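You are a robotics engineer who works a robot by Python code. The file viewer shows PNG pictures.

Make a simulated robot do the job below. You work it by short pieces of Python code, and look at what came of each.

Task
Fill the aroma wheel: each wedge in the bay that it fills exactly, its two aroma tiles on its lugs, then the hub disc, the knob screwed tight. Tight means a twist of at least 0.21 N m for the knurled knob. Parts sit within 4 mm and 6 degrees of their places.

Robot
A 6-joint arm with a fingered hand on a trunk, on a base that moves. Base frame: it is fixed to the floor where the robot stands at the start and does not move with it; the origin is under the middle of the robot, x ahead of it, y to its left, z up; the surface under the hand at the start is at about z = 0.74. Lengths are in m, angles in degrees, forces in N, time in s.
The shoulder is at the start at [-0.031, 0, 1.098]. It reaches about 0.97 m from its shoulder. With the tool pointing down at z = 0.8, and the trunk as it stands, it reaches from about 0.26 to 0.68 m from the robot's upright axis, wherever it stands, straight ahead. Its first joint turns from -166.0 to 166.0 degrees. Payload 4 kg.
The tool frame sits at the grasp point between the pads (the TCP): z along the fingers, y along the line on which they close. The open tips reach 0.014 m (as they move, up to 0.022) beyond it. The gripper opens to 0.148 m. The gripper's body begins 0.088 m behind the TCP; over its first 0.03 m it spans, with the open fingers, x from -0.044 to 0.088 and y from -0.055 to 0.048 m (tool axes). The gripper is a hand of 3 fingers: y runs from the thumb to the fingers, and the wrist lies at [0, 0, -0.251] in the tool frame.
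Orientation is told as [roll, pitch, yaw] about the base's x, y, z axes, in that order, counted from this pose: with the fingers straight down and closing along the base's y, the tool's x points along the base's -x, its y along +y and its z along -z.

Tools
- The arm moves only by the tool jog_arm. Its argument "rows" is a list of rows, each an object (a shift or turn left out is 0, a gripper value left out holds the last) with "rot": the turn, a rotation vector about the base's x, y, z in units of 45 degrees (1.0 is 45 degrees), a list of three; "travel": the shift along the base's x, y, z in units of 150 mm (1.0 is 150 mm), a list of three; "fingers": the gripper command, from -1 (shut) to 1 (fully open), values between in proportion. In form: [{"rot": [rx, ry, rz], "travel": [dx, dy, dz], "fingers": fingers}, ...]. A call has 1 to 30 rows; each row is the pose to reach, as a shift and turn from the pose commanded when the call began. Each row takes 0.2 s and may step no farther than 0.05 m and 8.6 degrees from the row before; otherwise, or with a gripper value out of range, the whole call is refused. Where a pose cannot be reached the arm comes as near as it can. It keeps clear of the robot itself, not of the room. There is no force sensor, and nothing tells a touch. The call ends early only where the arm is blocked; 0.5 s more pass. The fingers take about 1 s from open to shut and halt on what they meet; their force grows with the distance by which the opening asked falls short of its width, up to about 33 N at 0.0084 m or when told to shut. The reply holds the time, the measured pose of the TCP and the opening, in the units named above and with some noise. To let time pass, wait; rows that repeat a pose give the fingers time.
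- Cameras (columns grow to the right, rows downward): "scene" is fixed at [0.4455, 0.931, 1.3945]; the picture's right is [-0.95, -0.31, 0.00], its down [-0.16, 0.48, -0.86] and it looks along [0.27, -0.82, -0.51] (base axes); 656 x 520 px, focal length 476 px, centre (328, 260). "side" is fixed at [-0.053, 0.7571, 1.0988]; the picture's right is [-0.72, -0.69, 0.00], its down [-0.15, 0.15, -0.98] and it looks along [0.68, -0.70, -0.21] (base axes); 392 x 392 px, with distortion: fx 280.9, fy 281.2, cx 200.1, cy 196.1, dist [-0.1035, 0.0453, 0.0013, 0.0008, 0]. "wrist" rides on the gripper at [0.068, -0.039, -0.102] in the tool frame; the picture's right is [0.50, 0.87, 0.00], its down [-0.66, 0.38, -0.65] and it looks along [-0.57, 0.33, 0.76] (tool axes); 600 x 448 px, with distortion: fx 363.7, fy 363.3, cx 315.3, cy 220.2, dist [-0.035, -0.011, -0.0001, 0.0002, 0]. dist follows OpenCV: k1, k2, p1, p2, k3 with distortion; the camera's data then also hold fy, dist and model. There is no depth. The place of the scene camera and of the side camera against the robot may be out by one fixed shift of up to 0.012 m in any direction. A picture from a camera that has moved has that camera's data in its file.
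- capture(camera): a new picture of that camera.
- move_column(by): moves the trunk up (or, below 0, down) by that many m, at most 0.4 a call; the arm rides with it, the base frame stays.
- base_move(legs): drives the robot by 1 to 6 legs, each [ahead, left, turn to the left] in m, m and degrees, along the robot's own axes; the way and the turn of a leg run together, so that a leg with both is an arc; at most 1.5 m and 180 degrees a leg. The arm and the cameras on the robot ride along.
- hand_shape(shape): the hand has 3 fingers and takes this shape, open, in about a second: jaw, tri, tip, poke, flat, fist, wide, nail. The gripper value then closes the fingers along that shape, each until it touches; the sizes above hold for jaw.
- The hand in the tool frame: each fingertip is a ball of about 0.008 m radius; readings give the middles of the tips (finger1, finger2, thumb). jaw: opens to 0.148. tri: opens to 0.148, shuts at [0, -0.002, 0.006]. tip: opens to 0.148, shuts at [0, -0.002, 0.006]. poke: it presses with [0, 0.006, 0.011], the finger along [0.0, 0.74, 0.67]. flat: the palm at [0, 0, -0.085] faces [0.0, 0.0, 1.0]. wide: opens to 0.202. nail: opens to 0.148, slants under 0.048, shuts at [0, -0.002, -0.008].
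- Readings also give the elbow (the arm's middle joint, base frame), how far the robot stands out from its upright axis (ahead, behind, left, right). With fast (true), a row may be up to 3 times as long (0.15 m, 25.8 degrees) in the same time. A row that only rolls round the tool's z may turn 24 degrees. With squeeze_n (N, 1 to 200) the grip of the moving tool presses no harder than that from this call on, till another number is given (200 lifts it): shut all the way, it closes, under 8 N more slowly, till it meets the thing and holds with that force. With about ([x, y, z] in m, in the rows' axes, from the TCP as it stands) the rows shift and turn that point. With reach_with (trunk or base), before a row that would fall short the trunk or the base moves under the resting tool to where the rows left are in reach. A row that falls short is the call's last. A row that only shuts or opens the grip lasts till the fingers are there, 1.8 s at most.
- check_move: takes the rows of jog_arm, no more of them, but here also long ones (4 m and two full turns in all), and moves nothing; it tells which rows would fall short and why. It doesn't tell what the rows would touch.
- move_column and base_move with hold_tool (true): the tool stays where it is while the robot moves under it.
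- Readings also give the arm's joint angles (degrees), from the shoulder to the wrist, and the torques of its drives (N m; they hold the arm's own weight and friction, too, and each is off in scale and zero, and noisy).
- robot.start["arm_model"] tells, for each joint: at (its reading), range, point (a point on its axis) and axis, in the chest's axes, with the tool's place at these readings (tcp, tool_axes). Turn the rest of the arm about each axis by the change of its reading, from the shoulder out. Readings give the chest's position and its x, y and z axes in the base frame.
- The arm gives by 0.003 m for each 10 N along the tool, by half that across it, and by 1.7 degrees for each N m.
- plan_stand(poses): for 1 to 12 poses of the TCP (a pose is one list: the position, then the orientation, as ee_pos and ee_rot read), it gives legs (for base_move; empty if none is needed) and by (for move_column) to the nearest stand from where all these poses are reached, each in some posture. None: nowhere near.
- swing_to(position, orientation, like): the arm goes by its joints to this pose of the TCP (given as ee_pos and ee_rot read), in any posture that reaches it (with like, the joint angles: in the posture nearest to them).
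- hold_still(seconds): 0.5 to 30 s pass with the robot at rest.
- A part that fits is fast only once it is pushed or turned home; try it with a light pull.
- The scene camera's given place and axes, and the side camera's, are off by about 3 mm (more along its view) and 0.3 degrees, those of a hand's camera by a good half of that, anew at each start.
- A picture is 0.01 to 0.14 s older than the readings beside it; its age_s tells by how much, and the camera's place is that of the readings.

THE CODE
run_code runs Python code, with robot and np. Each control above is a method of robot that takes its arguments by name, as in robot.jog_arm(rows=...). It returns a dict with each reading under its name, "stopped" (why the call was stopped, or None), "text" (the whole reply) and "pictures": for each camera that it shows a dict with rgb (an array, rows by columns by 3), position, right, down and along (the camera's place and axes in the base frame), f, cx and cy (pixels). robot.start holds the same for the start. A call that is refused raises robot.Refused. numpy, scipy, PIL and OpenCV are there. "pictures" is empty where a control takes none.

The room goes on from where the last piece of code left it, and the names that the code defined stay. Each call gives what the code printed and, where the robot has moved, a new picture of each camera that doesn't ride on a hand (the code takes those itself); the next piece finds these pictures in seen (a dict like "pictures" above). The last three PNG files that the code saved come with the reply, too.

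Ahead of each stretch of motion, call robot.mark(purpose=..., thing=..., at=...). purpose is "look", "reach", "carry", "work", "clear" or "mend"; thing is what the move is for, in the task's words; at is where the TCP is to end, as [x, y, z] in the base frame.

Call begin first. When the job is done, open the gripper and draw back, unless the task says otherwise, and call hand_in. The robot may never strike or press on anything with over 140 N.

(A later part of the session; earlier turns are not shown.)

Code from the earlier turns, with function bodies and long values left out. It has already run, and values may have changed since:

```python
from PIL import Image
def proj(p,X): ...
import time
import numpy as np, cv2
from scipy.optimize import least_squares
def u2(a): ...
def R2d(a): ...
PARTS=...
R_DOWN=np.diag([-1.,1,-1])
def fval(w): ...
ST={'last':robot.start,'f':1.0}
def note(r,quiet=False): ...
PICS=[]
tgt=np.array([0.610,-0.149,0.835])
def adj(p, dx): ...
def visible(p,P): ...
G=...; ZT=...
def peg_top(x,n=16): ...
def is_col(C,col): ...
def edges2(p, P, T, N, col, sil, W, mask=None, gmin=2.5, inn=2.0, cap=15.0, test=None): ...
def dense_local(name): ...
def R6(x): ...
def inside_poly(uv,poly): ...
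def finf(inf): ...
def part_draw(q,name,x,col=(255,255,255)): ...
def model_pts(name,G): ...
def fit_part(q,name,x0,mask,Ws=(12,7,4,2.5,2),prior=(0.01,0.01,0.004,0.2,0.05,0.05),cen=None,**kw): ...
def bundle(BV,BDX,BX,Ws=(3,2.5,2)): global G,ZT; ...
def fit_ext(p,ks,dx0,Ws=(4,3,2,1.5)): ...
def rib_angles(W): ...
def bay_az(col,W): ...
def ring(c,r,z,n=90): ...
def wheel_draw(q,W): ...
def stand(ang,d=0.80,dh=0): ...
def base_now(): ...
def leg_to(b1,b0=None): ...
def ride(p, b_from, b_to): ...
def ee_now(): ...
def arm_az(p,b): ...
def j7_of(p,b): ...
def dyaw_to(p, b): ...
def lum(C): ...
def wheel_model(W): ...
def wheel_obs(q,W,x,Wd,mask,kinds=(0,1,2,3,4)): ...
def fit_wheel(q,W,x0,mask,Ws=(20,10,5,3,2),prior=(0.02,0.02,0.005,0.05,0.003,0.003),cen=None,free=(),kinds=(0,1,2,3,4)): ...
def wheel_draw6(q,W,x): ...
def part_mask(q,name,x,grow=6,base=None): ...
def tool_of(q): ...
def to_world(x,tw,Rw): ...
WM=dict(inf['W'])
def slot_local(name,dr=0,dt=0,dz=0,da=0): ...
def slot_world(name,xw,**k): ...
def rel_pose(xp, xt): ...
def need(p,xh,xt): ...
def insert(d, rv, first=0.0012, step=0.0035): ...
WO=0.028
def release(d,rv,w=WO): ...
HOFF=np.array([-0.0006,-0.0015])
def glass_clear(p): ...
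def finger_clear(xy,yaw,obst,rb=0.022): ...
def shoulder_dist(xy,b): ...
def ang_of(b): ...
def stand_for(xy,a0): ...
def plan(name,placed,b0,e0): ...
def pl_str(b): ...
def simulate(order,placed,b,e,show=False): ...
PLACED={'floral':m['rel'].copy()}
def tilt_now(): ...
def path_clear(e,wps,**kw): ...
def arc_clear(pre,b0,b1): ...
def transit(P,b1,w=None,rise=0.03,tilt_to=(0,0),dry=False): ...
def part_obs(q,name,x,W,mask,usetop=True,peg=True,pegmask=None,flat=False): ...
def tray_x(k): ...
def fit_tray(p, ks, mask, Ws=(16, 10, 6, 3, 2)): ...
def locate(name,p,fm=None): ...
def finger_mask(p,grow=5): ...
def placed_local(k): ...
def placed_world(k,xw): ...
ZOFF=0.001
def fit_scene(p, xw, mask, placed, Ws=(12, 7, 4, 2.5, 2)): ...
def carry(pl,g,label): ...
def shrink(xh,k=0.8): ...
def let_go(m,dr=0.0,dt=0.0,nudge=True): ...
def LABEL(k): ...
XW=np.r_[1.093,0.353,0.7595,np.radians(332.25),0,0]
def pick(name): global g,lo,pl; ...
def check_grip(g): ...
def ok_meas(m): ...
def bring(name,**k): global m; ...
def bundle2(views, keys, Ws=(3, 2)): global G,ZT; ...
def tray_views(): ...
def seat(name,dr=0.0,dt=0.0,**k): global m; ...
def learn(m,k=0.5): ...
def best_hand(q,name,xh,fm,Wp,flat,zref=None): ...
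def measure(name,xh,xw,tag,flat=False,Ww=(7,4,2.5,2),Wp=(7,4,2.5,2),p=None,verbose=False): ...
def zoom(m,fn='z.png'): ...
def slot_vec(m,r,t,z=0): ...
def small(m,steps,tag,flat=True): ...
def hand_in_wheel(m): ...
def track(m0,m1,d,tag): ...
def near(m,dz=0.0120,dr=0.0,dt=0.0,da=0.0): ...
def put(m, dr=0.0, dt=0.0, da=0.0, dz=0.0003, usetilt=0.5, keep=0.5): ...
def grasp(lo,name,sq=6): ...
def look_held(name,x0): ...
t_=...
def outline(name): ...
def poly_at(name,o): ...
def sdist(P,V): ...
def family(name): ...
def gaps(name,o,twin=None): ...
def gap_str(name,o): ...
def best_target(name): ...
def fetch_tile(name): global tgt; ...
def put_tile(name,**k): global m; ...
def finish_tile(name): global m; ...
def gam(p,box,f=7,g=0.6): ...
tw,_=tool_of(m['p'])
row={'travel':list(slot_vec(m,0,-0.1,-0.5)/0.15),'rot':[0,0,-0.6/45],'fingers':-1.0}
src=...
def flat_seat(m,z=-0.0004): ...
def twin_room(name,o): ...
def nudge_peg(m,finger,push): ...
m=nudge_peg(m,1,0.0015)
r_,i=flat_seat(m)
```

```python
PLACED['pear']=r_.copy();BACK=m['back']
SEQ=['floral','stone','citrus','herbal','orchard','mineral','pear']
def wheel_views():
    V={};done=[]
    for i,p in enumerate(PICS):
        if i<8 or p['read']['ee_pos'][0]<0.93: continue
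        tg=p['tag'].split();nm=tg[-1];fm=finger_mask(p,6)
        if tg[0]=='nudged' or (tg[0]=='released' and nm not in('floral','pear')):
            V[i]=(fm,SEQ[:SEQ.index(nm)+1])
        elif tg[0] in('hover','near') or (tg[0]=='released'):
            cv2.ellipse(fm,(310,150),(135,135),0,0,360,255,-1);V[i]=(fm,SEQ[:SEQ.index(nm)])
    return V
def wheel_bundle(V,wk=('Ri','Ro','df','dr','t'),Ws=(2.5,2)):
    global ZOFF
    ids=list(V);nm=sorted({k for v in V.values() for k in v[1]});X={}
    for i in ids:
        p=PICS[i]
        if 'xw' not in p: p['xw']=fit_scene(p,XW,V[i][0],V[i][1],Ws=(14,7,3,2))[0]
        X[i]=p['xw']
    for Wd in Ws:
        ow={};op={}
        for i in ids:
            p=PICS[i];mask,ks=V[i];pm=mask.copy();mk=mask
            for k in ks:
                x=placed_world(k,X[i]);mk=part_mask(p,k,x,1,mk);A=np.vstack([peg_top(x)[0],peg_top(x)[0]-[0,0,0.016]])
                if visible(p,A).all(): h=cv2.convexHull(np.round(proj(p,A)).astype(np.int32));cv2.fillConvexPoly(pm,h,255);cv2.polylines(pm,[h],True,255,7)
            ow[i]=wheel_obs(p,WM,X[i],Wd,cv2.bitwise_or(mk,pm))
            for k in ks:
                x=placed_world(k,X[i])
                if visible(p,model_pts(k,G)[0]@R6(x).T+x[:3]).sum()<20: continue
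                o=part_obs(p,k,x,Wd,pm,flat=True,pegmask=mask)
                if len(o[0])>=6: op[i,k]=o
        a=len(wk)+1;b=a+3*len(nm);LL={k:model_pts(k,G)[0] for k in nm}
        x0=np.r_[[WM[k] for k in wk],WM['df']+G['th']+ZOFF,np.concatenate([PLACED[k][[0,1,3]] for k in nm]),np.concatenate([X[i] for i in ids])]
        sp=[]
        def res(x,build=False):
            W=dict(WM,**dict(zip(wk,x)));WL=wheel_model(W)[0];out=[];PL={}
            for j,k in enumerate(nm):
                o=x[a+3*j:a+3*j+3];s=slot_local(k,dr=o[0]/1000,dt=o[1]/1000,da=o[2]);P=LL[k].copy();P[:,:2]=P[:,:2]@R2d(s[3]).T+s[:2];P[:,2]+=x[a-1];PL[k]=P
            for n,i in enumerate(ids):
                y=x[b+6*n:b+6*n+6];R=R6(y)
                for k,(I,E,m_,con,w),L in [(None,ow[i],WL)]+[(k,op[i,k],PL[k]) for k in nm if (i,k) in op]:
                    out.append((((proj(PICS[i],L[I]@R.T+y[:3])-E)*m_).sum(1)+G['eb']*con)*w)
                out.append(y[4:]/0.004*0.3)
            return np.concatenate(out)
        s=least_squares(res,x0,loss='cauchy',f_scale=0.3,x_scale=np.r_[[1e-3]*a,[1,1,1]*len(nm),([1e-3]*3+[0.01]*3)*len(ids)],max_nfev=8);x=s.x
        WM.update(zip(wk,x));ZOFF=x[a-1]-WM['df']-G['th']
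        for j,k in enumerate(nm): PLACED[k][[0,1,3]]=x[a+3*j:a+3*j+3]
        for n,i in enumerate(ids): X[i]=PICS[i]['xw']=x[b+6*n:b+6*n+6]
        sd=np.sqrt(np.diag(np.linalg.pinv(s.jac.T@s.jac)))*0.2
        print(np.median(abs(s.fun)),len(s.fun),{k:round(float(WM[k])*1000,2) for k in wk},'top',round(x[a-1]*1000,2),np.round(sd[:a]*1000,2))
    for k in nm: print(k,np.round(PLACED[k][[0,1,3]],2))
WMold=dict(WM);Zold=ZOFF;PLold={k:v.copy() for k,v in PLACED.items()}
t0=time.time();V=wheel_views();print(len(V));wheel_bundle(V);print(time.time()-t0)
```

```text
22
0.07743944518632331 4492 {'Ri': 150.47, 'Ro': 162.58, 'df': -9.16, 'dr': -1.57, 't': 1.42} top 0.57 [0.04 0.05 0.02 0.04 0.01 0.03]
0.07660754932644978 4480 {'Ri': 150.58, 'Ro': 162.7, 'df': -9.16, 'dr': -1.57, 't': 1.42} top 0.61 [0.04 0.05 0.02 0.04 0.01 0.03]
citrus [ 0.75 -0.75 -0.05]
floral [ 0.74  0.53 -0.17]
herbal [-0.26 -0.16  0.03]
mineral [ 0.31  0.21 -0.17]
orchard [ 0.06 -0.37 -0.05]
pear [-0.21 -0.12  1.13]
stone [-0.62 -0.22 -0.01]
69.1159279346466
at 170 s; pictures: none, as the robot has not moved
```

```python
top=WM['df']+G['th']+ZOFF;G['th']=0.0098;ZOFF=top-WM['df']-G['th'];TSH=0.00075
gone=[]
for i,p in enumerate(PICS):
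    tg=p['tag'].split()
    if tg[0]=='grasp' and i>12 and p['read']['grip_width']>0.005:
        gone=SEQ[:SEQ.index(tg[1])+1];fm=finger_mask(p);dx,med,n=fit_tray(p,[k for k in PARTS if k not in gone],fm);q=adj(p,dx)
        xa,ia=fit_part(q,tg[1],tray_x(tg[1]),fm,Ws=(14,8,4,2.5,2),prior=(0.01,0.01,0.003,0.2,0.03,0.03),flat=True)
        print(tg[1],'n',n,'z bias %.2f'%((xa[2]-ZT)*1000),np.round(np.degrees(xa[4:]),2))
src=r'''
def insert(d,rv,first=0.001):
    zs=[-0.0003,-0.0007,-first];z=-first;st=0.0016
    while z>d[2]+1e-6:
        z=max(z-st,d[2]) if z-st>d[2]+0.0008 else d[2];zs.append(z);st=min(st*1.5,0.0034)
    return [{'travel':[d[0]/0.15,d[1]/0.15,z/0.15],'rot':list(np.array(rv)/45),'fingers':ST['f']} for z in zs]
def transit_from(P,b1,back,**k):
    return transit(P,b1,**k)
'''
open('mot.py','a').write(src); exec(src)
# a first waypoint that leans away from a peg that a finger touches
t_=t_.replace("wps=[[0,0,rise,0],","wps=([[*BACK[:2],0.004,0],[*BACK[:2],rise,0]] if np.any(BACK) else [[0,0,rise,0]])+[").replace("def transit(P,b1,w=None,rise=0.03,tilt_to=(0,0),dry=False):","def transit(P,b1,w=None,rise=0.03,tilt_to=(0,0),dry=False):\n    global BACK").replace("    assert len(rows)<=30,len(rows)","    assert len(rows)<=30,len(rows);BACK=np.zeros(3)")
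print(t_);open('mot.py','a').write(t_);exec(t_)
```

```text
stone n 96 z bias 0.99 [ 0.22 -0.34]
citrus n 121 z bias 0.71 [-1.2  -0.74]
herbal n 235 z bias 0.94 [0.06 0.28]
orchard n 163 z bias 1.02 [ 0.56 -1.07]
mineral n 84 z bias 0.11 [-0.07  0.49]
pear n 92 z bias 0.87 [-0.46  1.06]
def transit(P,b1,w=None,rise=0.03,tilt_to=(0,0),dry=False):
    global BACK
    b0=base_now();e=ee_now();mv=np.linalg.norm(b1[:2]-b0[:2])>0.02
    pre=ride(P,b1,b0) if mv else np.array(P,float);dy,j=dyaw_to(pre,b0);d=pre[:3]-e[:3]
    assert abs(j)<168,j
    mid=(e[:2]+pre[:2])/2;out=(mid-GLASS[0])/np.linalg.norm(mid-GLASS[0])
    for bow in (0,0.03,0.06,0.09,0.12):
        wps=([[*BACK[:2],0.004,0],[*BACK[:2],rise,0]] if np.any(BACK) else [[0,0,rise,0]])+[[d[0]*0.15,d[1]*0.15,d[2],dy*0.15]]+([[*(d[:2]*0.55+out*bow),d[2],dy*0.55]] if bow else [])+[[*d,dy]]
        c=path_clear(e,wps,blend=0.025 if not bow else 0.06)
        if c>min(0.06,glass_clear(e)-0.005,glass_clear(pre)-0.005): break
    ac=arc_clear(pre,b0,b1) if mv else (1,1)
    print('transit d',np.round(d,3),'turn %.0f j7 %.0f bow %.2f glass %.3f arc %s'%(dy,j,bow,c,np.round(ac,3)))
    assert c>0.035 and ac[0]>0.035 and ac[1]>0.75
    tl=R2d(-np.radians(dy+(wrap(b1[2]-b0[2]) if mv else 0)))@np.array(tilt_to,float)-tilt_now()
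    f1=ST['f'] if w is None else fval(w)
    rows=path_rows(wps,ST['f'],f1,blend=0.025 if not bow else 0.06,vmax=0.045,wmax=8.2,fspan=(0.2,0.8))
    # tilt in the hand's own axes; keep the rotation vector continuous beyond half a turn
    n=len(rows)
    for i,r in enumerate(rows):
        a=r['rot'][2]*45;u=min(1,(i+1)/(0.8*n));Q=Rot.from_rotvec([0,0,a],degrees=True)*Rot.from_rotvec([tl[0]*u,tl[1]*u,0],degrees=True);rv=Q.as_rotvec(degrees=True)
        if abs(a)>90 and rv[2]*a<0: rv=rv-rv/np.linalg.norm(rv)*360
        r['rot']=[float(v) for v in rv/45]
    if dry: return rows
    assert len(rows)<=30,len(rows);BACK=np.zeros(3)
    r=note(robot.jog_arm(rows=rows,**({'squeeze_n':12} if f1==-1 else {})),True);ST['f']=f1
    assert r['stopped'] is None,r['text']
    if mv:
        r=note(robot.base_move(legs=[leg_to(b1)]),True)
        print('base',r['robot x, y, heading'],'for',np.round(b1,3),[l for l in r['text'].split('\n') if 'cut' in l or 'bump' in l],r['stopped'])
    show(r);return r
at 170 s; pictures: none, as the robot has not moved
```

```python
fetch_tile('fennel')
```

```text
fennel   T 128 W 108 yaw -153->88 j7 -20->149 turns 1 98 fingers 25.7 glass 219
transit d [-0.573 -0.391  0.05 ] turn -1 j7 -20 bow 0.00 glass 0.106 arc [1 1]
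{'stopped': None, 'time': 174.1, 'ee_pos': [0.4163, 0.0073, 0.8326], 'ee_rot': [0.2, 0.1, -153.0], 'grip_width': 0.0282, 'robot x, y, heading': [0.3986, 0.6519, -51.2]}
 j [35.8, 56.6, 0.0, 57.6, 6.2, 58.7, -26.9] tq [0.5, -22.95, 0.45, -5.92, -0.15, -0.12, 0.33] tips [[0.019, 0.0104, 0.0056], [-0.0201, 0.0109, 0.006], [0.0001, -0.022, 0.0055]]
camera off [ 1.8 -0.3 -0.3 -5.2  4.4  1. ] med 0.13 n 224
found fennel xyz [416.91   7.82 751.52] yaw 158.52 tilt [-0.03  0.02] n 71 inl 71 med 0.08 sd [0.05 0.05 0.15] [0.09 0.06 0.06] | off [0.1 0.  0.2] | move [ -0.1  -0.7 -60.2]
{'stopped': None, 'time': 176.6, 'ee_pos': [0.4175, 0.0059, 0.7693], 'ee_rot': [-0.3, -0.4, -153.0], 'grip_width': 0.0097, 'robot x, y, heading': [0.3986, 0.6519, -51.2]}
 j [35.1, 63.0, 0.0, 55.2, 5.7, 54.7, -26.3] tq [0.69, -22.54, 0.32, -6.15, -0.18, -0.09, 0.33] tips [[0.0102, 0.0066, 0.0058], [-0.009, 0.0041, 0.0063], [0.0005, -0.0141, 0.0044]]
held xyz [ -1.05  -3.26 -18.59] yaw -47.97 tilt [0.01 0.49] n 53 inl 52 med 0.11 sd [0.07 0.04 0.12] [0.09 0.16 0.15]
target [-0.1  -0.08  0.12] {'wedge': 0.85, 'rib': 0.73, 'rim': 1.02}
transit d [0.608 0.506 0.066] turn -99 j7 143 bow 0.00 glass 0.143 arc [0.218 0.769]
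base [0.6415, 0.78, -72.6] for [  0.645   0.784 -72.5  ] [] None
{'stopped': None, 'time': 185.1, 'ee_pos': [1.1757, 0.4239, 0.834], 'ee_rot': [0.4, -0.1, 86.5], 'grip_width': 0.0098, 'robot x, y, heading': [0.6415, 0.78, -72.6]}
 j [-37.4, 56.4, 0.0, 57.8, -6.4, 59.1, 151.3] tq [-3.65, -23.9, 0.06, -6.15, -0.06, -0.11, 0.3] tips [[0.0103, 0.0051, 0.0052], [-0.0091, 0.0051, 0.0055], [0.0001, -0.013, 0.0055]]
hover fennel | hand xyz [ -1.15  -3.12 -18.32] yaw -48.44 tilt [-0.68  0.64] n 63 inl 55 med 0.17 sd [0.09 0.05 0.13] [0.1  0.19 0.13]
  wheel xyz [1096.07  352.04  759.93] yaw 332.33 tilt [-0.1  -0.17] n 251 inl 249 med 0.07 sd [0.08 0.06 0.11] [0.03 0.06 0.09] nw 60
  others {'floral': [0.8, 0.5, -0.2, 12.0], 'stone': [-0.6, -0.3, -0.1, 35.0], 'citrus': [0.6, -0.7, -0.0, 39.0], 'herbal': [-0.3, -0.2, 0.0, 56.0], 'orchard': [0.2, -0.3, 0.1, 31.0], 'mineral': [0.3, 0.2, -0.2, 9.0], 'pear': [-0.3, -0.3, 1.1, 9.0]}
  IN SLOT (r,t,z,yaw,tilts) [-4.37  2.54 56.2  -0.99 -0.48  0.21]
near [  5.1   0.4 -44.2] [0.36 0.01 1.12]
{'stopped': None, 'time': 187.4, 'ee_pos': [1.1809, 0.4248, 0.7899], 'ee_rot': [0.4, -0.2, 87.3], 'grip_width': 0.0109, 'robot x, y, heading': [0.6417, 0.7801, -72.6]}
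 j [-37.4, 61.4, 0.0, 55.2, -6.6, 56.9, 150.8] tq [-4.22, -23.4, 0.2, -6.02, -0.13, -0.06, 0.29] tips [[0.0097, 0.0054, 0.0057], [-0.0091, 0.0051, 0.0055], [0.0001, -0.013, 0.0055]]
near fennel | hand xyz [ -1.22  -3.48 -18.13] yaw -48.35 tilt [-1.76  0.16] n 68 inl 63 med 0.13 sd [0.08 0.05 0.13] [0.1  0.21 0.13]
  wheel xyz [1094.3   353.28  759.41] yaw 332.27 tilt [-0.22 -0.08] n 164 inl 164 med 0.09 sd [0.07 0.07 0.09] [0.04 0.05 0.08] nw 66
  others {'stone': [-0.7, -0.3, -0.1, 41.0], 'citrus': [0.7, -0.8, -0.0, 19.0], 'herbal': [-0.3, -0.2, -0.0, 38.0]}
  IN SLOT (r,t,z,yaw,tilts) [ 0.4  -0.14 12.4  -0.14 -0.77 -0.99]
  track near cmd(rad,tan) [3.88 3.29] err [-0.22  0.49 -0.09]
target [-0.12 -0.08  0.15] {'wedge': 0.82, 'rib': 0.71, 'rim': 1.02} now {'wedge': 0.63, 'rib': 0.76, 'rim': 0.57}
at 187 s; pictures: scene, side, a.png, b.png, c.png
```

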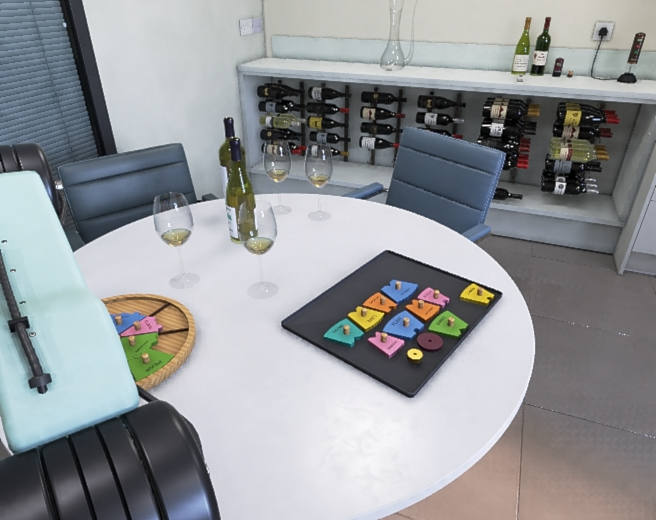

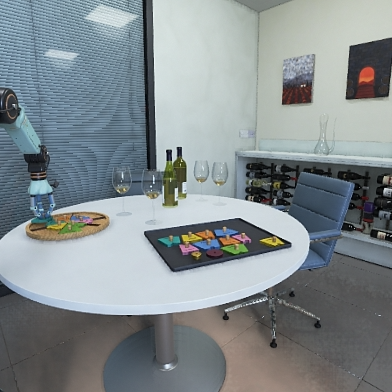

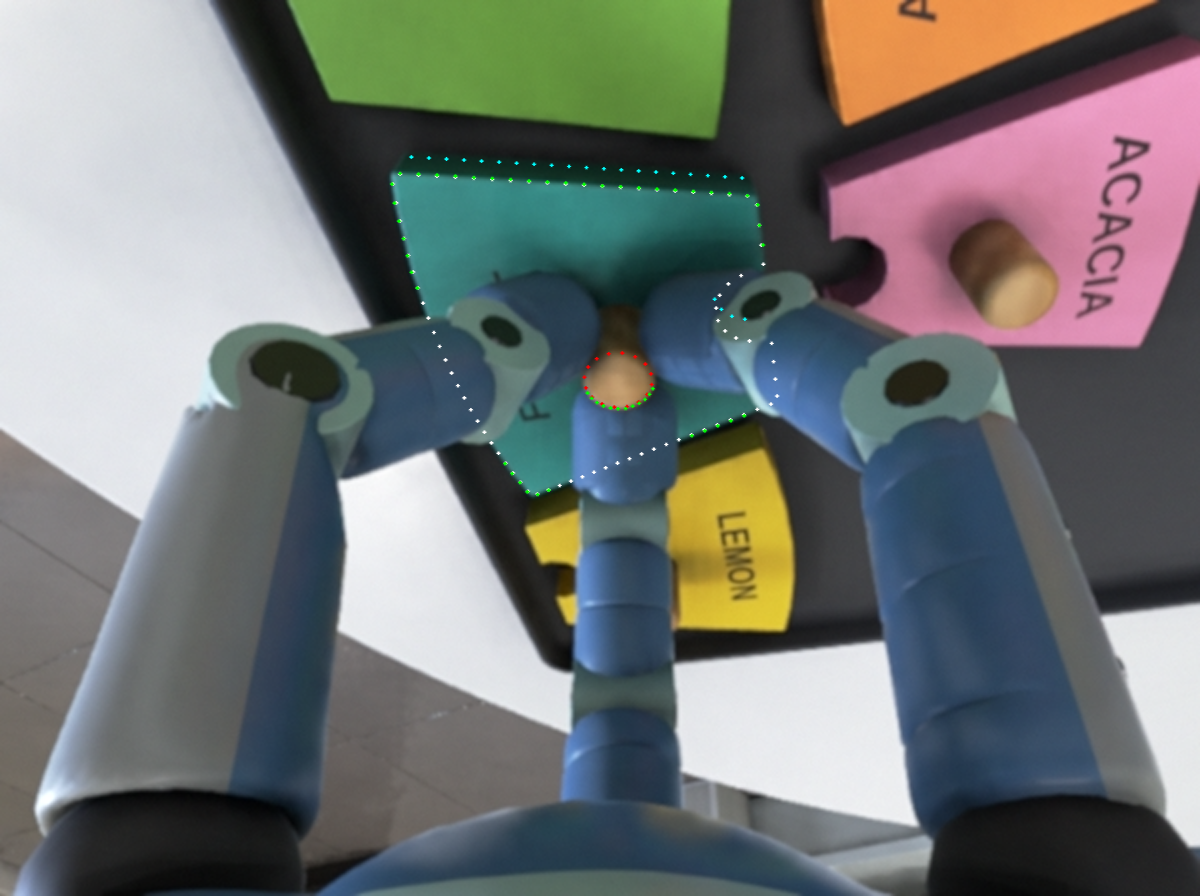

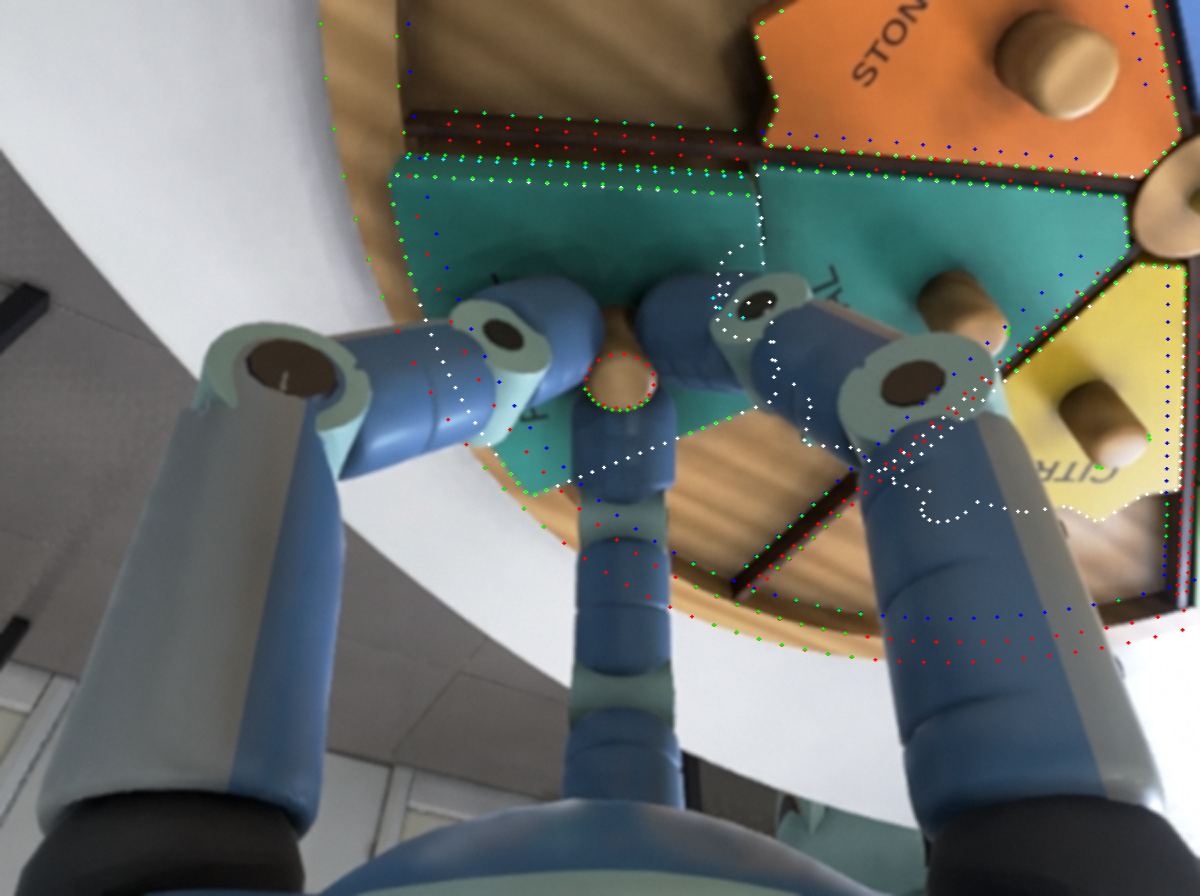

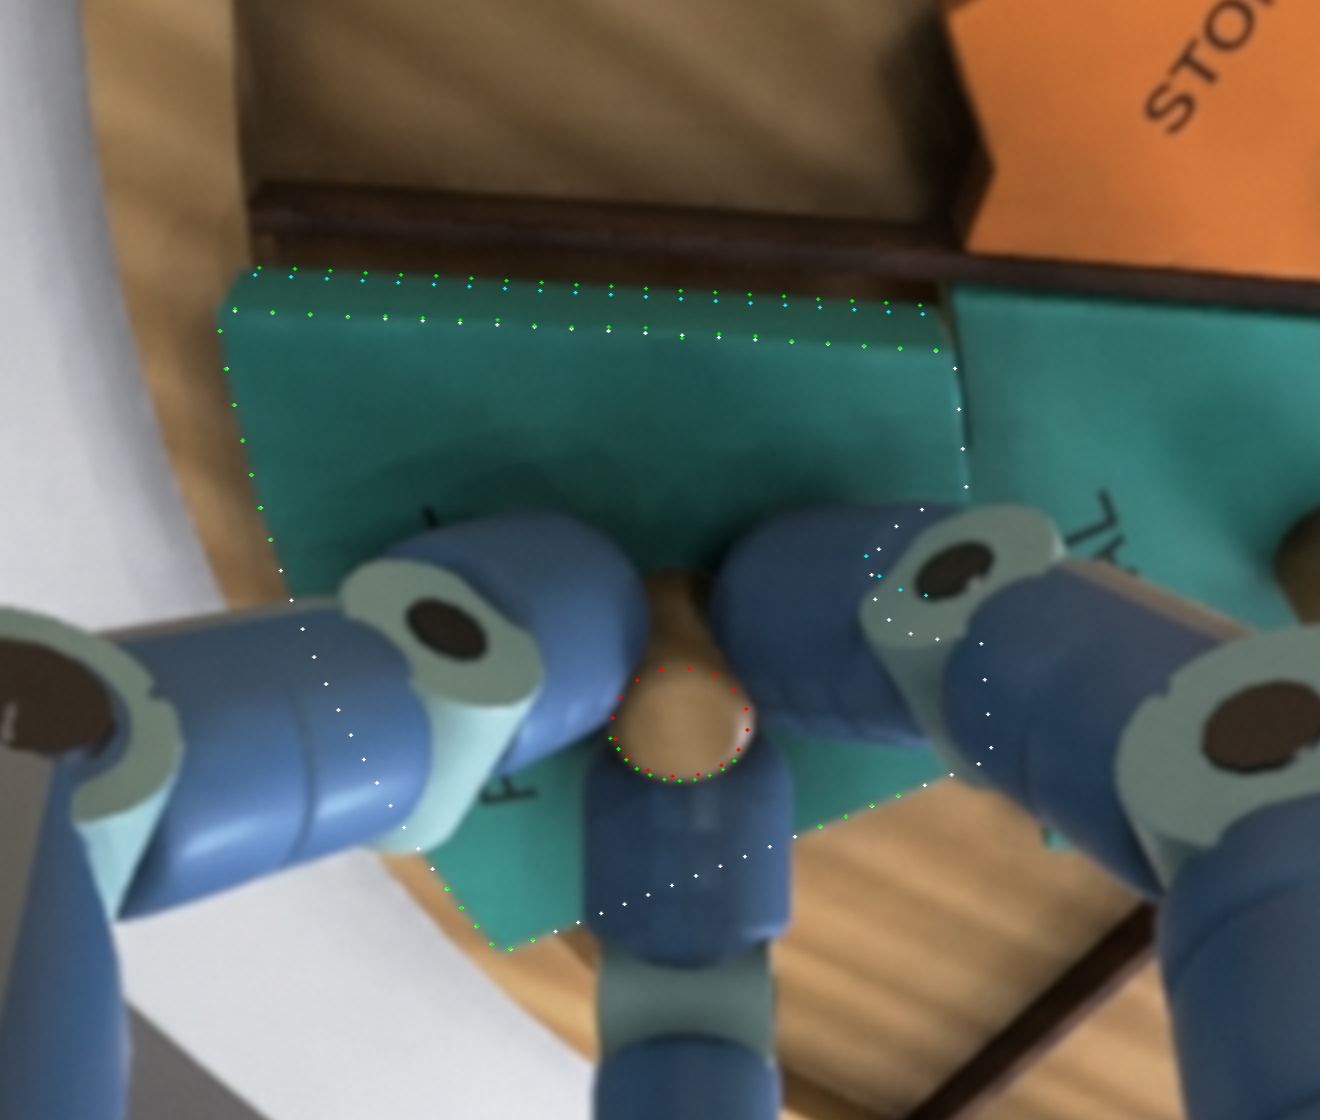

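```python
TH=G['th']
src=r'''
def finish_tile(name):
    global m
    w,t=family(name);rel=m['rel'];nudge=rel[2]>1.0
    if t not in PLACED:
        c=twin_room(name,rel[[0,1,3]]);c0=twin_room(name,tgt);print('room for twin %.2f of %.2f'%(c,c0));nudge=nudge or c<c0-0.25
    m=let_go(m,dr=tgt[0]/1000,dt=tgt[1]/1000,nudge=bool(nudge));m['im'].save('a.png');rel=m['rel'];learn(m)
    assert abs(rel[2])<1.1 and np.linalg.norm(rel[4:])<1.3,'check seat'
    PLACED[name],i=flat_seat(m,-0.0001);print('SEATED',name,np.round(PLACED[name],2),finf(i),gap_str(name,PLACED[name][[0,1,3]]))
    if t not in PLACED:
        c=twin_room(name,PLACED[name][[0,1,3]]);print('room for twin %.2f'%c);assert c>min(0.5,c0-0.15),'twin crowded'
'''
open('mot.py','a').write(src); exec(src)
put_tile('fennel',keep=0.6)
```

```text
put [ -0.18  -0.12 -12.07] [-0.01  0.63  0.23]
{'stopped': None, 'time': 189.3, 'ee_pos': [1.1808, 0.4253, 0.7775], 'ee_rot': [1.0, -0.3, 87.8], 'grip_width': 0.0098, 'robot x, y, heading': [0.6417, 0.7801, -72.6]}
 j [-37.3, 63.0, 0.0, 53.9, -6.7, 57.2, 150.4] tq [-4.0, -23.31, -0.05, -6.04, -0.06, -0.01, 0.26] tips [[0.0097, 0.0054, 0.0057], [-0.0091, 0.0051, 0.0055], [0.0001, -0.013, 0.0055]]
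in fennel | hand xyz [ -1.1   -3.28 -18.41] yaw -48.37 tilt [-1.24  0.03] n 51 inl 49 med 0.14 sd [0.08 0.05 0.12] [0.11 0.2  0.15]
  wheel xyz [1093.59  352.82  759.51] yaw 332.26 tilt [-0.2  -0.14] n 138 inl 138 med 0.09 sd [0.08 0.07 0.16] [0.04 0.07 0.08] nw 67
  others {'stone': [-0.6, -0.3, -0.1, 24.0], 'citrus': [0.7, -0.7, -0.0, 9.0], 'herbal': [0.1, 0.1, 0.7, 38.0]}
  IN SLOT (r,t,z,yaw,tilts) [ 0.24  1.42 -0.09  0.32  0.28 -0.41]
  track put cmd(rad,tan) [-0.08 -0.21] err [-0.98  0.44  0.  ]
gaps {'wedge': -0.65, 'rib': 2.19, 'rim': 0.56}
room for twin 0.29 of 0.89
let go [ 0.66 -1.39  0.  ] [ 0.  0. -0.]
{'stopped': None, 'time': 190.9, 'ee_pos': [1.1801, 0.4255, 0.778], 'ee_rot': [1.0, -0.3, 87.7], 'grip_width': 0.0305, 'robot x, y, heading': [0.6417, 0.7801, -72.6]}
 j [-37.2, 63.3, 0.0, 53.3, -6.7, 57.5, 150.2] tq [-4.32, -23.55, 0.48, -5.88, -0.16, -0.06, 0.27] tips [[0.0188, 0.0103, 0.0059], [-0.0189, 0.0116, 0.0069], [-0.0003, -0.0224, 0.0044]]
released fennel | hand xyz [ -1.24  -3.51 -18.48] yaw -48.49 tilt [-0.92  0.55] n 57 inl 57 med 0.16 sd [0.08 0.04 0.12] [0.08 0.16 0.12]
  wheel xyz [1095.23  352.16  759.53] yaw 332.33 tilt [-0.2  -0.15] n 156 inl 156 med 0.09 sd [0.07 0.07 0.1 ] [0.04 0.05 0.07] nw 79
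  others {'stone': [-0.7, -0.3, -0.0, 32.0], 'herbal': [-0.2, 0.0, 0.4, 45.0]}
  IN SLOT (r,t,z,yaw,tilts) [-0.41 -0.52 -0.03  0.2   0.11  0.17]
SEATED fennel [-0.4  -0.46 -0.1   0.12  0.    0.  ] n 57 inl 57 med 0.13 sd [0.04 0.03 0.02] [0.07 0.02 0.02] {'wedge': 0.36, 'rib': 0.28, 'rim': 1.2}
room for twin 0.99
at 191 s; pictures: scene, side, a.png
```

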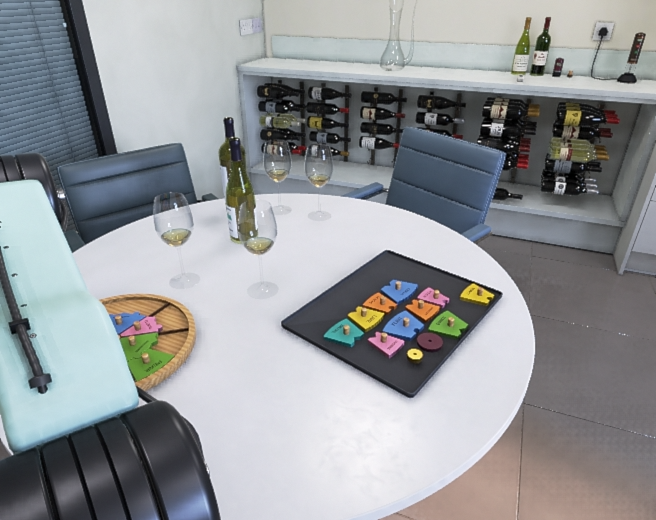

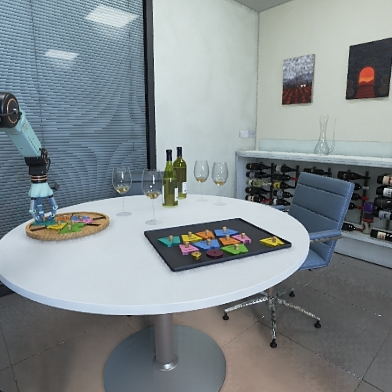

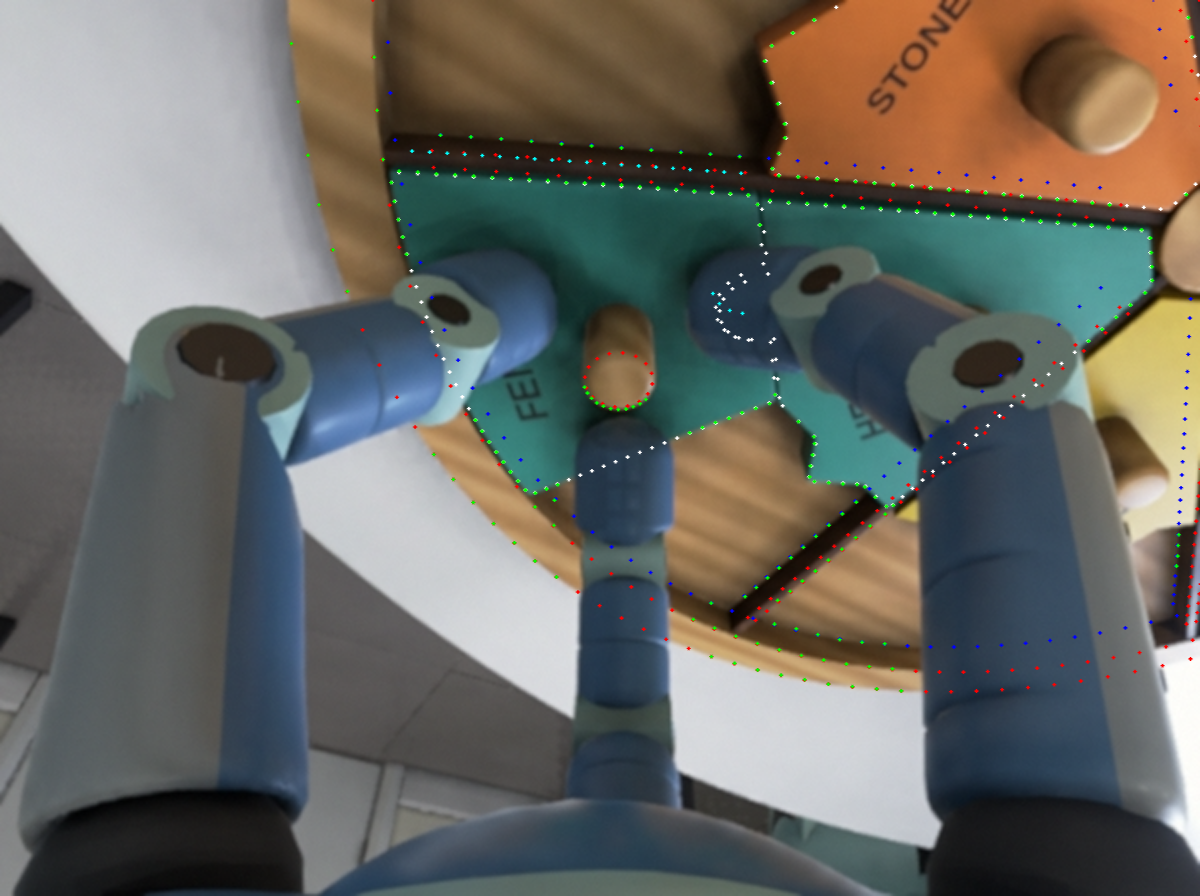

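```python
s_=open('mot.py').read();i0=s_.rindex('def put(m,');i1=s_.index("return m1",i0)+len("return m1")
t2=s_[i0:i1].replace("(np.linalg.norm(rv[:2])>0.8)","(np.linalg.norm(rv[:2])>1.8)")+'\n';open('mot.py','a').write(t2);exec(t2)
PLACED['herbal'][[0,1,3]]=[-0.2,0.0,0.35]
fetch_tile('peach')
```

```text
peach    T 127 W 97 yaw 108->115 j7 92->107 turns 1 37 fingers 24.0 glass 146
transit d [-0.574 -0.286  0.052] turn 1 j7 93 bow 0.06 glass 0.071 arc [0.171 0.767]
base [0.4145, 0.6667, -53.3] for [  0.414   0.665 -53.   ] [] None
{'stopped': None, 'time': 197.7, 'ee_pos': [0.5924, 0.049, 0.832], 'ee_rot': [-0.1, 0.0, 107.7], 'grip_width': 0.0306, 'robot x, y, heading': [0.4145, 0.6667, -53.3]}
 j [20.0, 56.3, 0.0, 55.8, 3.6, 59.6, 87.5] tq [0.06, -23.48, 0.32, -5.59, -0.16, -0.13, 0.34] tips [[0.0188, 0.0103, 0.0059], [-0.0189, 0.0116, 0.0069], [-0.0003, -0.0224, 0.0044]]
camera off [-0.8 -2.6 -1.   4.3  3.8 -0.2] med 0.08 n 362
found peach xyz [595.05  49.59 751.29] yaw -21.58 tilt [ 0. -0.] n 68 inl 68 med 0.07 sd [0.04 0.05 0.14] [0.07 0.06 0.06] | off [-0.  -0.  -0.1] | move [  3.2   1.1 -60.8]
{'stopped': None, 'time': 200.5, 'ee_pos': [0.5945, 0.0498, 0.7723], 'ee_rot': [-0.1, 0.0, 107.7], 'grip_width': 0.0119, 'robot x, y, heading': [0.4142, 0.6665, -53.3]}
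 j [19.5, 62.4, 0.0, 53.7, 3.7, 55.6, 87.8] tq [-0.32, -23.46, 0.4, -5.85, -0.08, -0.06, 0.29] tips [[0.0097, 0.0065, 0.0051], [-0.0098, 0.006, 0.0053], [-0.0003, -0.013, 0.0046]]
held xyz [ -0.11  -2.47 -19.94] yaw -130.18 tilt [-0.09 -0.18] n 45 inl 43 med 0.12 sd [0.09 0.05 0.18] [0.14 0.3  0.27]
target [-0.12 -0.16  0.25] {'wedge': 0.66, 'rib': 0.56, 'rim': 0.98}
transit d [0.426 0.397 0.063] turn 37 j7 101 bow 0.09 glass 0.068 arc [0.144 0.77 ]
base [0.7848, 0.8151, -83.0] for [  0.783   0.814 -83.   ] [] None
{'stopped': None, 'time': 208.8, 'ee_pos': [1.2015, 0.3221, 0.8329], 'ee_rot': [0.0, -0.2, 115.3], 'grip_width': 0.0109, 'robot x, y, heading': [0.7848, 0.8151, -83.0]}
 j [-32.0, 57.3, 0.0, 55.2, -5.4, 60.3, 106.2] tq [-3.86, -23.44, 0.42, -6.18, -0.11, -0.05, 0.3] tips [[0.01, 0.0045, 0.0043], [-0.0102, 0.0056, 0.0042], [-0.0003, -0.013, 0.0046]]
hover peach | hand xyz [ -0.48  -3.06 -19.67] yaw -131.24 tilt [-0.15 -0.98] n 58 inl 50 med 0.19 sd [0.09 0.07 0.19] [0.23 0.33 0.43]
  wheel xyz [1095.2   354.8   759.61] yaw 332.17 tilt [-0.11 -0.27] n 262 inl 259 med 0.09 sd [0.05 0.05 0.05] [0.03 0.03 0.05] nw 135
  others {'floral': [0.8, 0.7, -0.2, 19.0], 'stone': [-0.4, -0.2, -0.0, 10.0], 'citrus': [0.7, -0.7, -0.0, 11.0], 'herbal': [-0.2, 0.2, 0.4, 22.0], 'orchard': [0.1, -0.3, 0.0, 9.0], 'mineral': [0.4, 0.2, 0.0, 23.0], 'pear': [-0.3, 4.3, 1.1, 16.0], 'fennel': [-0.4, -0.4, 0.1, 17.0]}
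  IN SLOT (r,t,z,yaw,tilts) [-1.29 -0.02 53.17 -0.86  1.03  0.94]
near [  1.1  -0.2 -41.2] [-1.05 -0.59  1.11]
{'stopped': None, 'time': 210.1, 'ee_pos': [1.2038, 0.3233, 0.7917], 'ee_rot': [0.2, 1.1, 116.5], 'grip_width': 0.0109, 'robot x, y, heading': [0.785, 0.8151, -83.1]}
 j [-31.9, 60.5, 0.0, 55.7, -6.2, 55.4, 105.7] tq [-4.53, -23.99, 0.26, -5.73, -0.12, -0.18, 0.36] tips [[0.01, 0.0045, 0.0043], [-0.0102, 0.0056, 0.0042], [-0.0003, -0.013, 0.0046]]
near peach | hand xyz [ -0.36  -2.86 -20.12] yaw -131.53 tilt [-0.39  0.31] n 67 inl 51 med 0.18 sd [0.08 0.05 0.2 ] [0.17 0.32 0.47]
  wheel xyz [1094.48  352.55  758.33] yaw 332.20 tilt [-0.23 -0.12] n 213 inl 210 med 0.08 sd [0.06 0.06 0.05] [0.04 0.02 0.05] nw 88
  others {'floral': [0.7, 0.6, -0.2, 12.0], 'stone': [-0.6, -0.1, -0.1, 18.0], 'citrus': [0.7, -0.6, -0.0, 15.0], 'herbal': [-0.2, 0.2, 0.3, 35.0], 'mineral': [0.4, 0.1, -0.0, 27.0], 'fennel': [-0.2, -0.5, 0.1, 18.0]}
  IN SLOT (r,t,z,yaw,tilts) [ 0.81 -0.21 12.52  0.06 -0.75 -0.74]
  track near cmd(rad,tan) [0.84 0.73] err [0.96 0.88 0.78]
target [-0.12 -0.16  0.25] {'wedge': 0.66, 'rib': 0.56, 'rim': 0.98} now {'wedge': 0.47, 'rib': 0.79, 'rim': 0.13}
at 210 s; pictures: scene, side, a.png, b.png, c.png
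```

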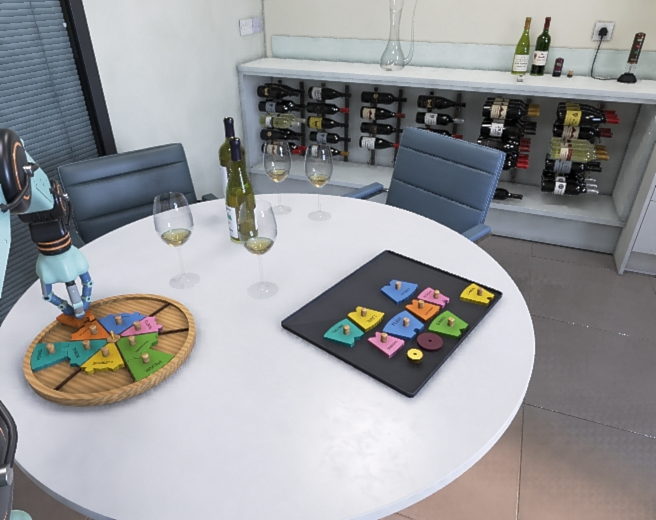

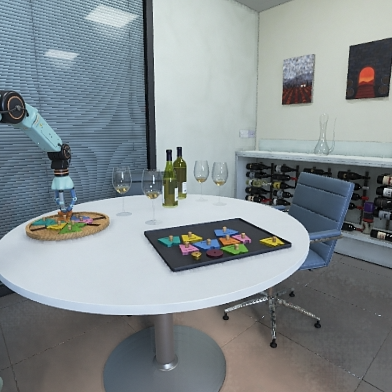

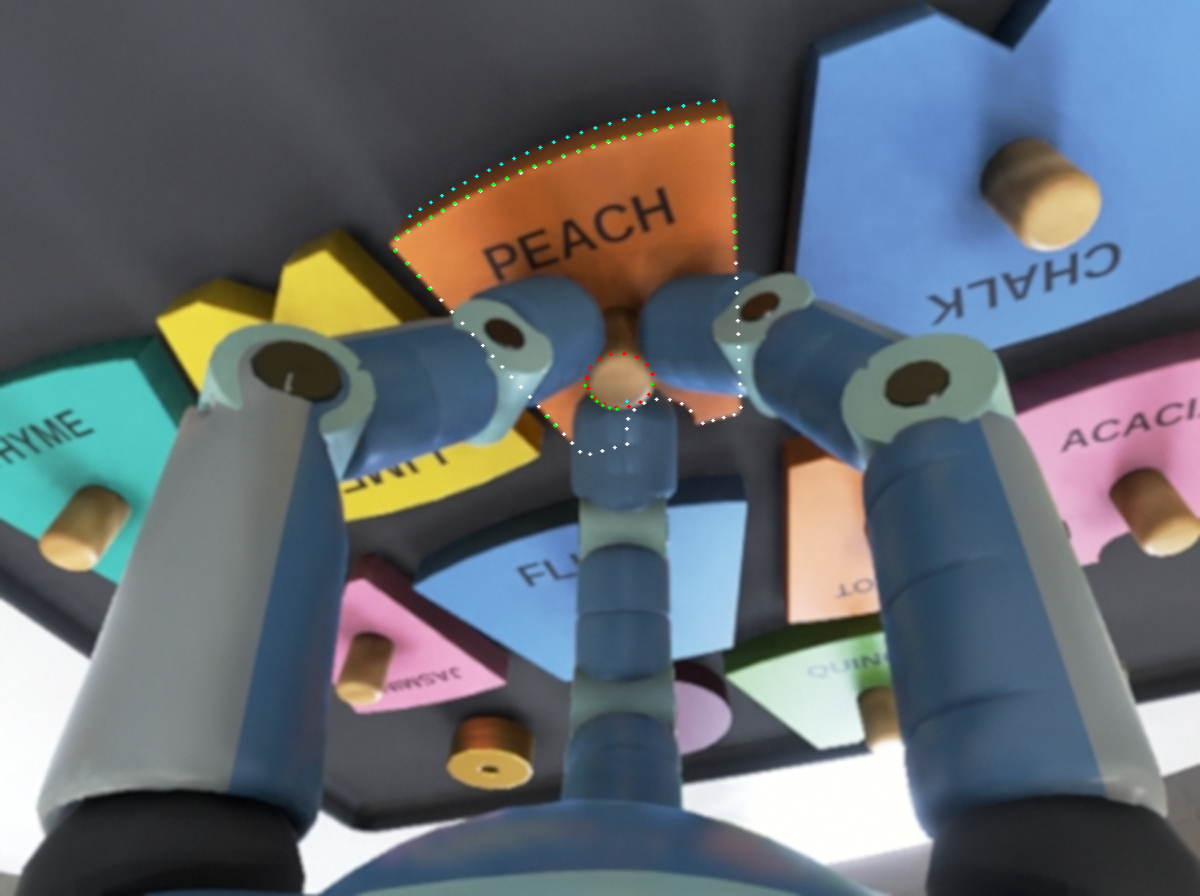

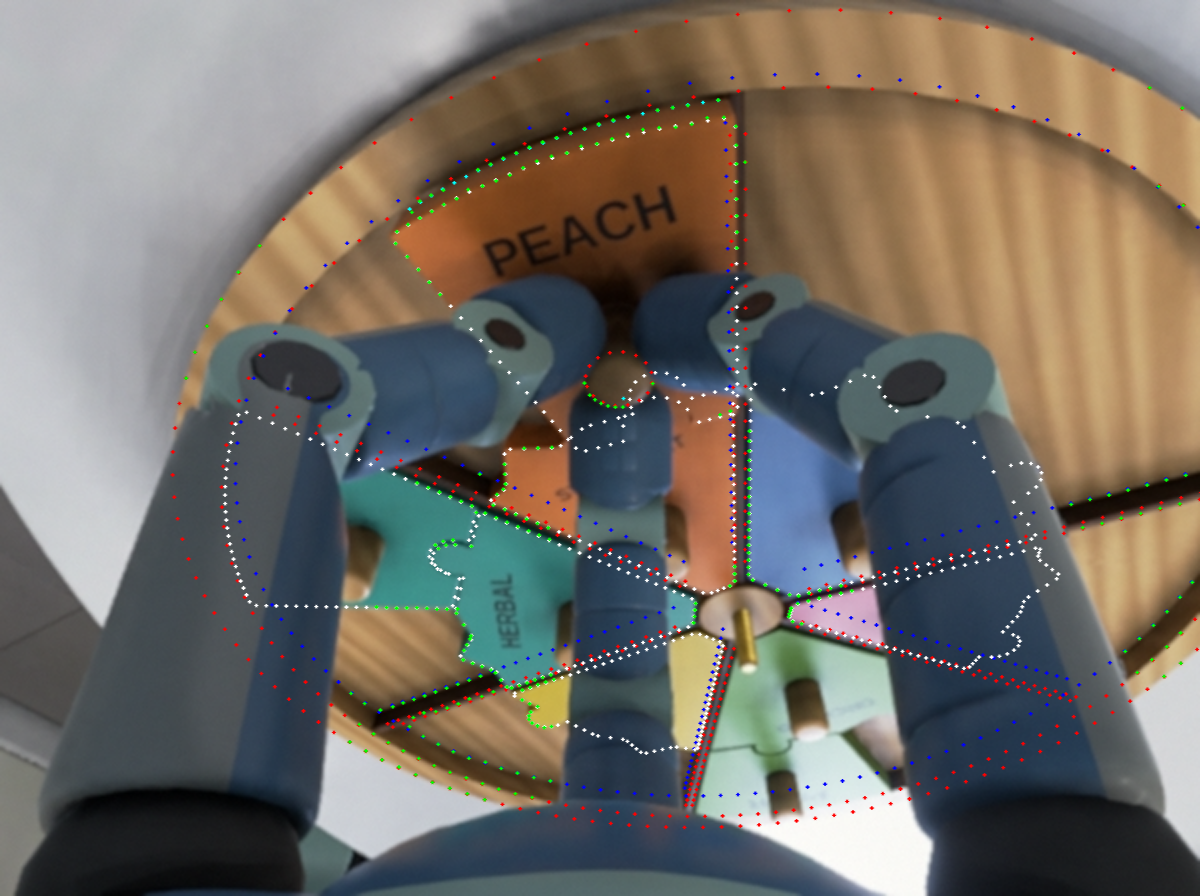

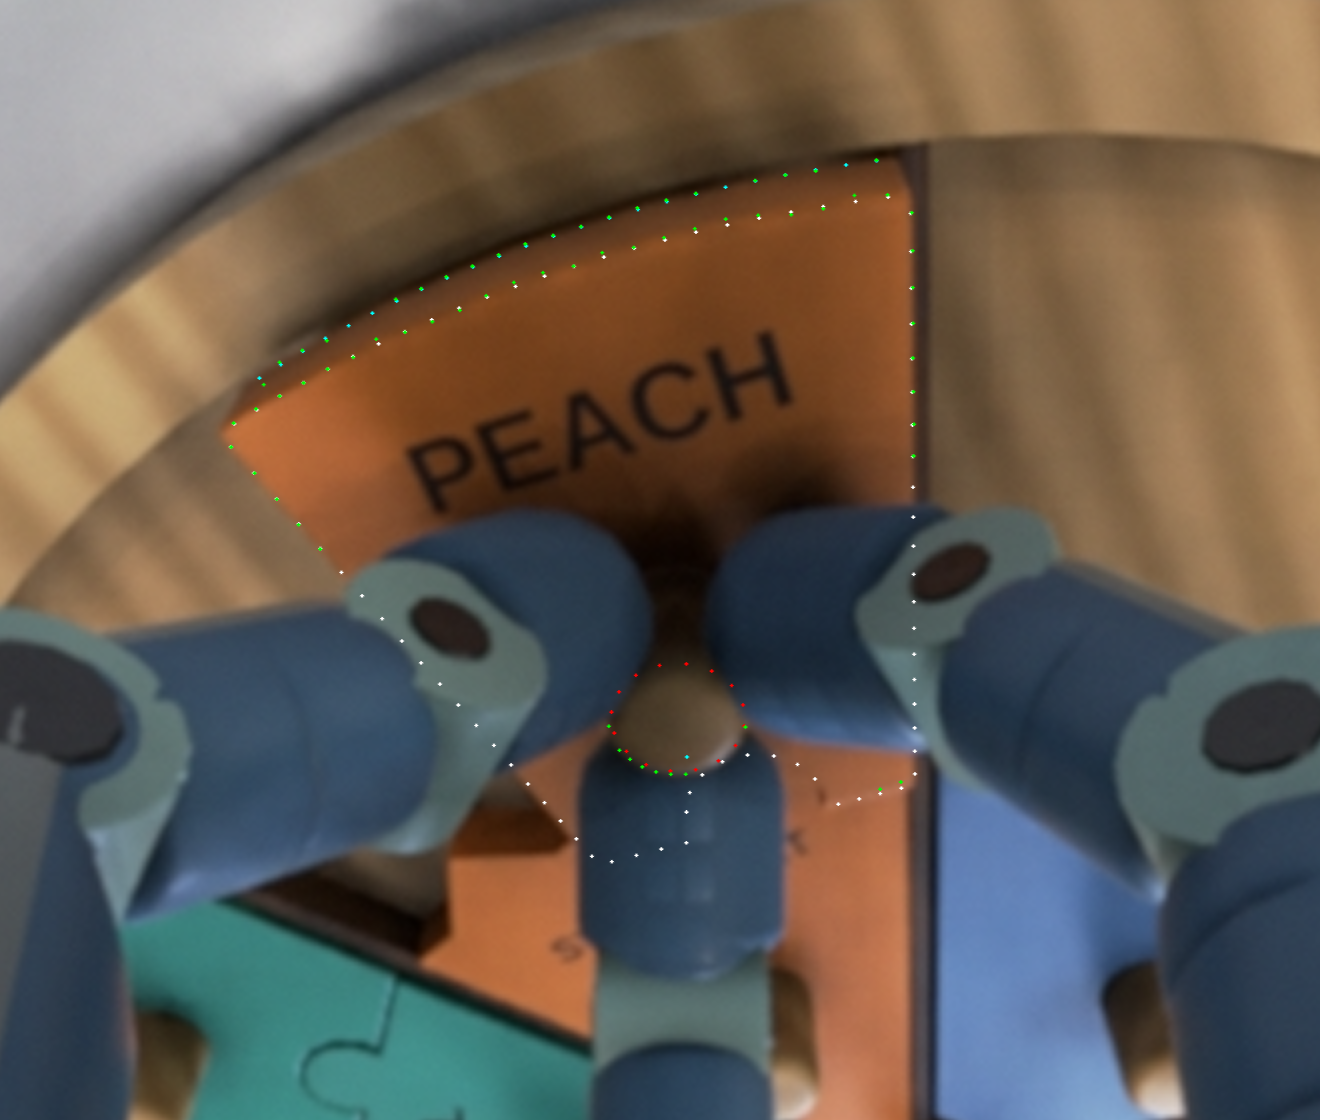

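```python
put_tile('peach',keep=0.65)
```

```text
put [ -0.51   0.16 -12.23] [0.   0.   0.15]
{'stopped': None, 'time': 212.0, 'ee_pos': [1.2015, 0.3235, 0.7799], 'ee_rot': [0.2, 1.1, 116.5], 'grip_width': 0.012, 'robot x, y, heading': [0.785, 0.8151, -83.1]}
 j [-31.8, 61.5, 0.0, 55.9, -6.2, 54.3, 105.7] tq [-3.92, -23.34, 0.74, -5.92, -0.11, -0.12, 0.26] tips [[0.01, 0.0045, 0.0043], [-0.0102, 0.0056, 0.0042], [-0.0003, -0.013, 0.0046]]
in peach | hand xyz [ -0.46  -2.71 -19.67] yaw -130.18 tilt [ 0.18 -0.28] n 48 inl 46 med 0.09 sd [0.08 0.05 0.16] [0.14 0.32 0.41]
  wheel xyz [1094.23  354.38  758.97] yaw 332.28 tilt [-0.17 -0.27] n 217 inl 211 med 0.09 sd [0.06 0.09 0.06] [0.03 0.02 0.04] nw 74
  others {'floral': [0.8, 0.5, -0.2, 6.0], 'stone': [-0.7, -0.2, -0.0, 21.0], 'citrus': [0.7, -0.6, 0.0, 15.0], 'herbal': [-0.2, 0.2, 0.3, 38.0], 'mineral': [0.3, 0.1, -0.0, 32.0], 'pear': [-0.2, 5.5, 1.1, 9.0], 'fennel': [-0.1, -0.5, 0.1, 22.0]}
  IN SLOT (r,t,z,yaw,tilts) [-0.7   0.08  0.15  1.39 -0.7   0.05]
  track put cmd(rad,tan) [-0.44 -0.3 ] err [-0.97 -0.28 -0.37]
gaps {'wedge': 0.43, 'rib': 0.21, 'rim': 1.13}
room for twin 0.39 of 0.84
let go [ 0.5  -0.38  0.  ] [ 0.    0.   -0.97]
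{'stopped': None, 'time': 213.5, 'ee_pos': [1.2015, 0.3235, 0.7797], 'ee_rot': [0.2, 1.0, 115.7], 'grip_width': 0.0276, 'robot x, y, heading': [0.785, 0.8151, -83.1]}
 j [-31.8, 61.5, 0.0, 55.8, -6.2, 54.3, 106.5] tq [-4.08, -23.35, 0.44, -5.87, -0.11, -0.08, 0.28] tips [[0.0184, 0.0111, 0.0065], [-0.0193, 0.011, 0.0057], [0.0001, -0.0218, 0.0055]]
released peach | hand xyz [ -0.24  -2.71 -20.12] yaw -130.74 tilt [-0.59 -0.89] n 46 inl 46 med 0.13 sd [0.07 0.05 0.14] [0.09 0.19 0.28]
  wheel xyz [1093.83  353.14  759.11] yaw 332.26 tilt [-0.16 -0.2 ] n 203 inl 197 med 0.09 sd [0.13 0.1  0.09] [0.03 0.03 0.05] nw 65
  others {'floral': [0.8, 0.5, -0.2, 6.0], 'stone': [-0.7, -0.2, -0.0, 21.0], 'citrus': [0.7, -0.6, 0.0, 14.0], 'herbal': [-0.2, 0.2, 0.3, 37.0], 'mineral': [0.4, 0.1, -0.1, 33.0], 'fennel': [-0.2, -0.5, 0.1, 27.0]}
  IN SLOT (r,t,z,yaw,tilts) [-0.82  0.15 -0.36 -0.03  0.29 -0.16]
SEATED peach [-0.75  0.11 -0.11  0.07  0.   -0.  ] n 47 inl 46 med 0.14 sd [0.03 0.04 0.02] [0.08 0.02 0.02] {'wedge': 0.38, 'rib': 0.76, 'rim': 1.72}
room for twin 0.74
at 214 s; pictures: scene, side, a.png
```

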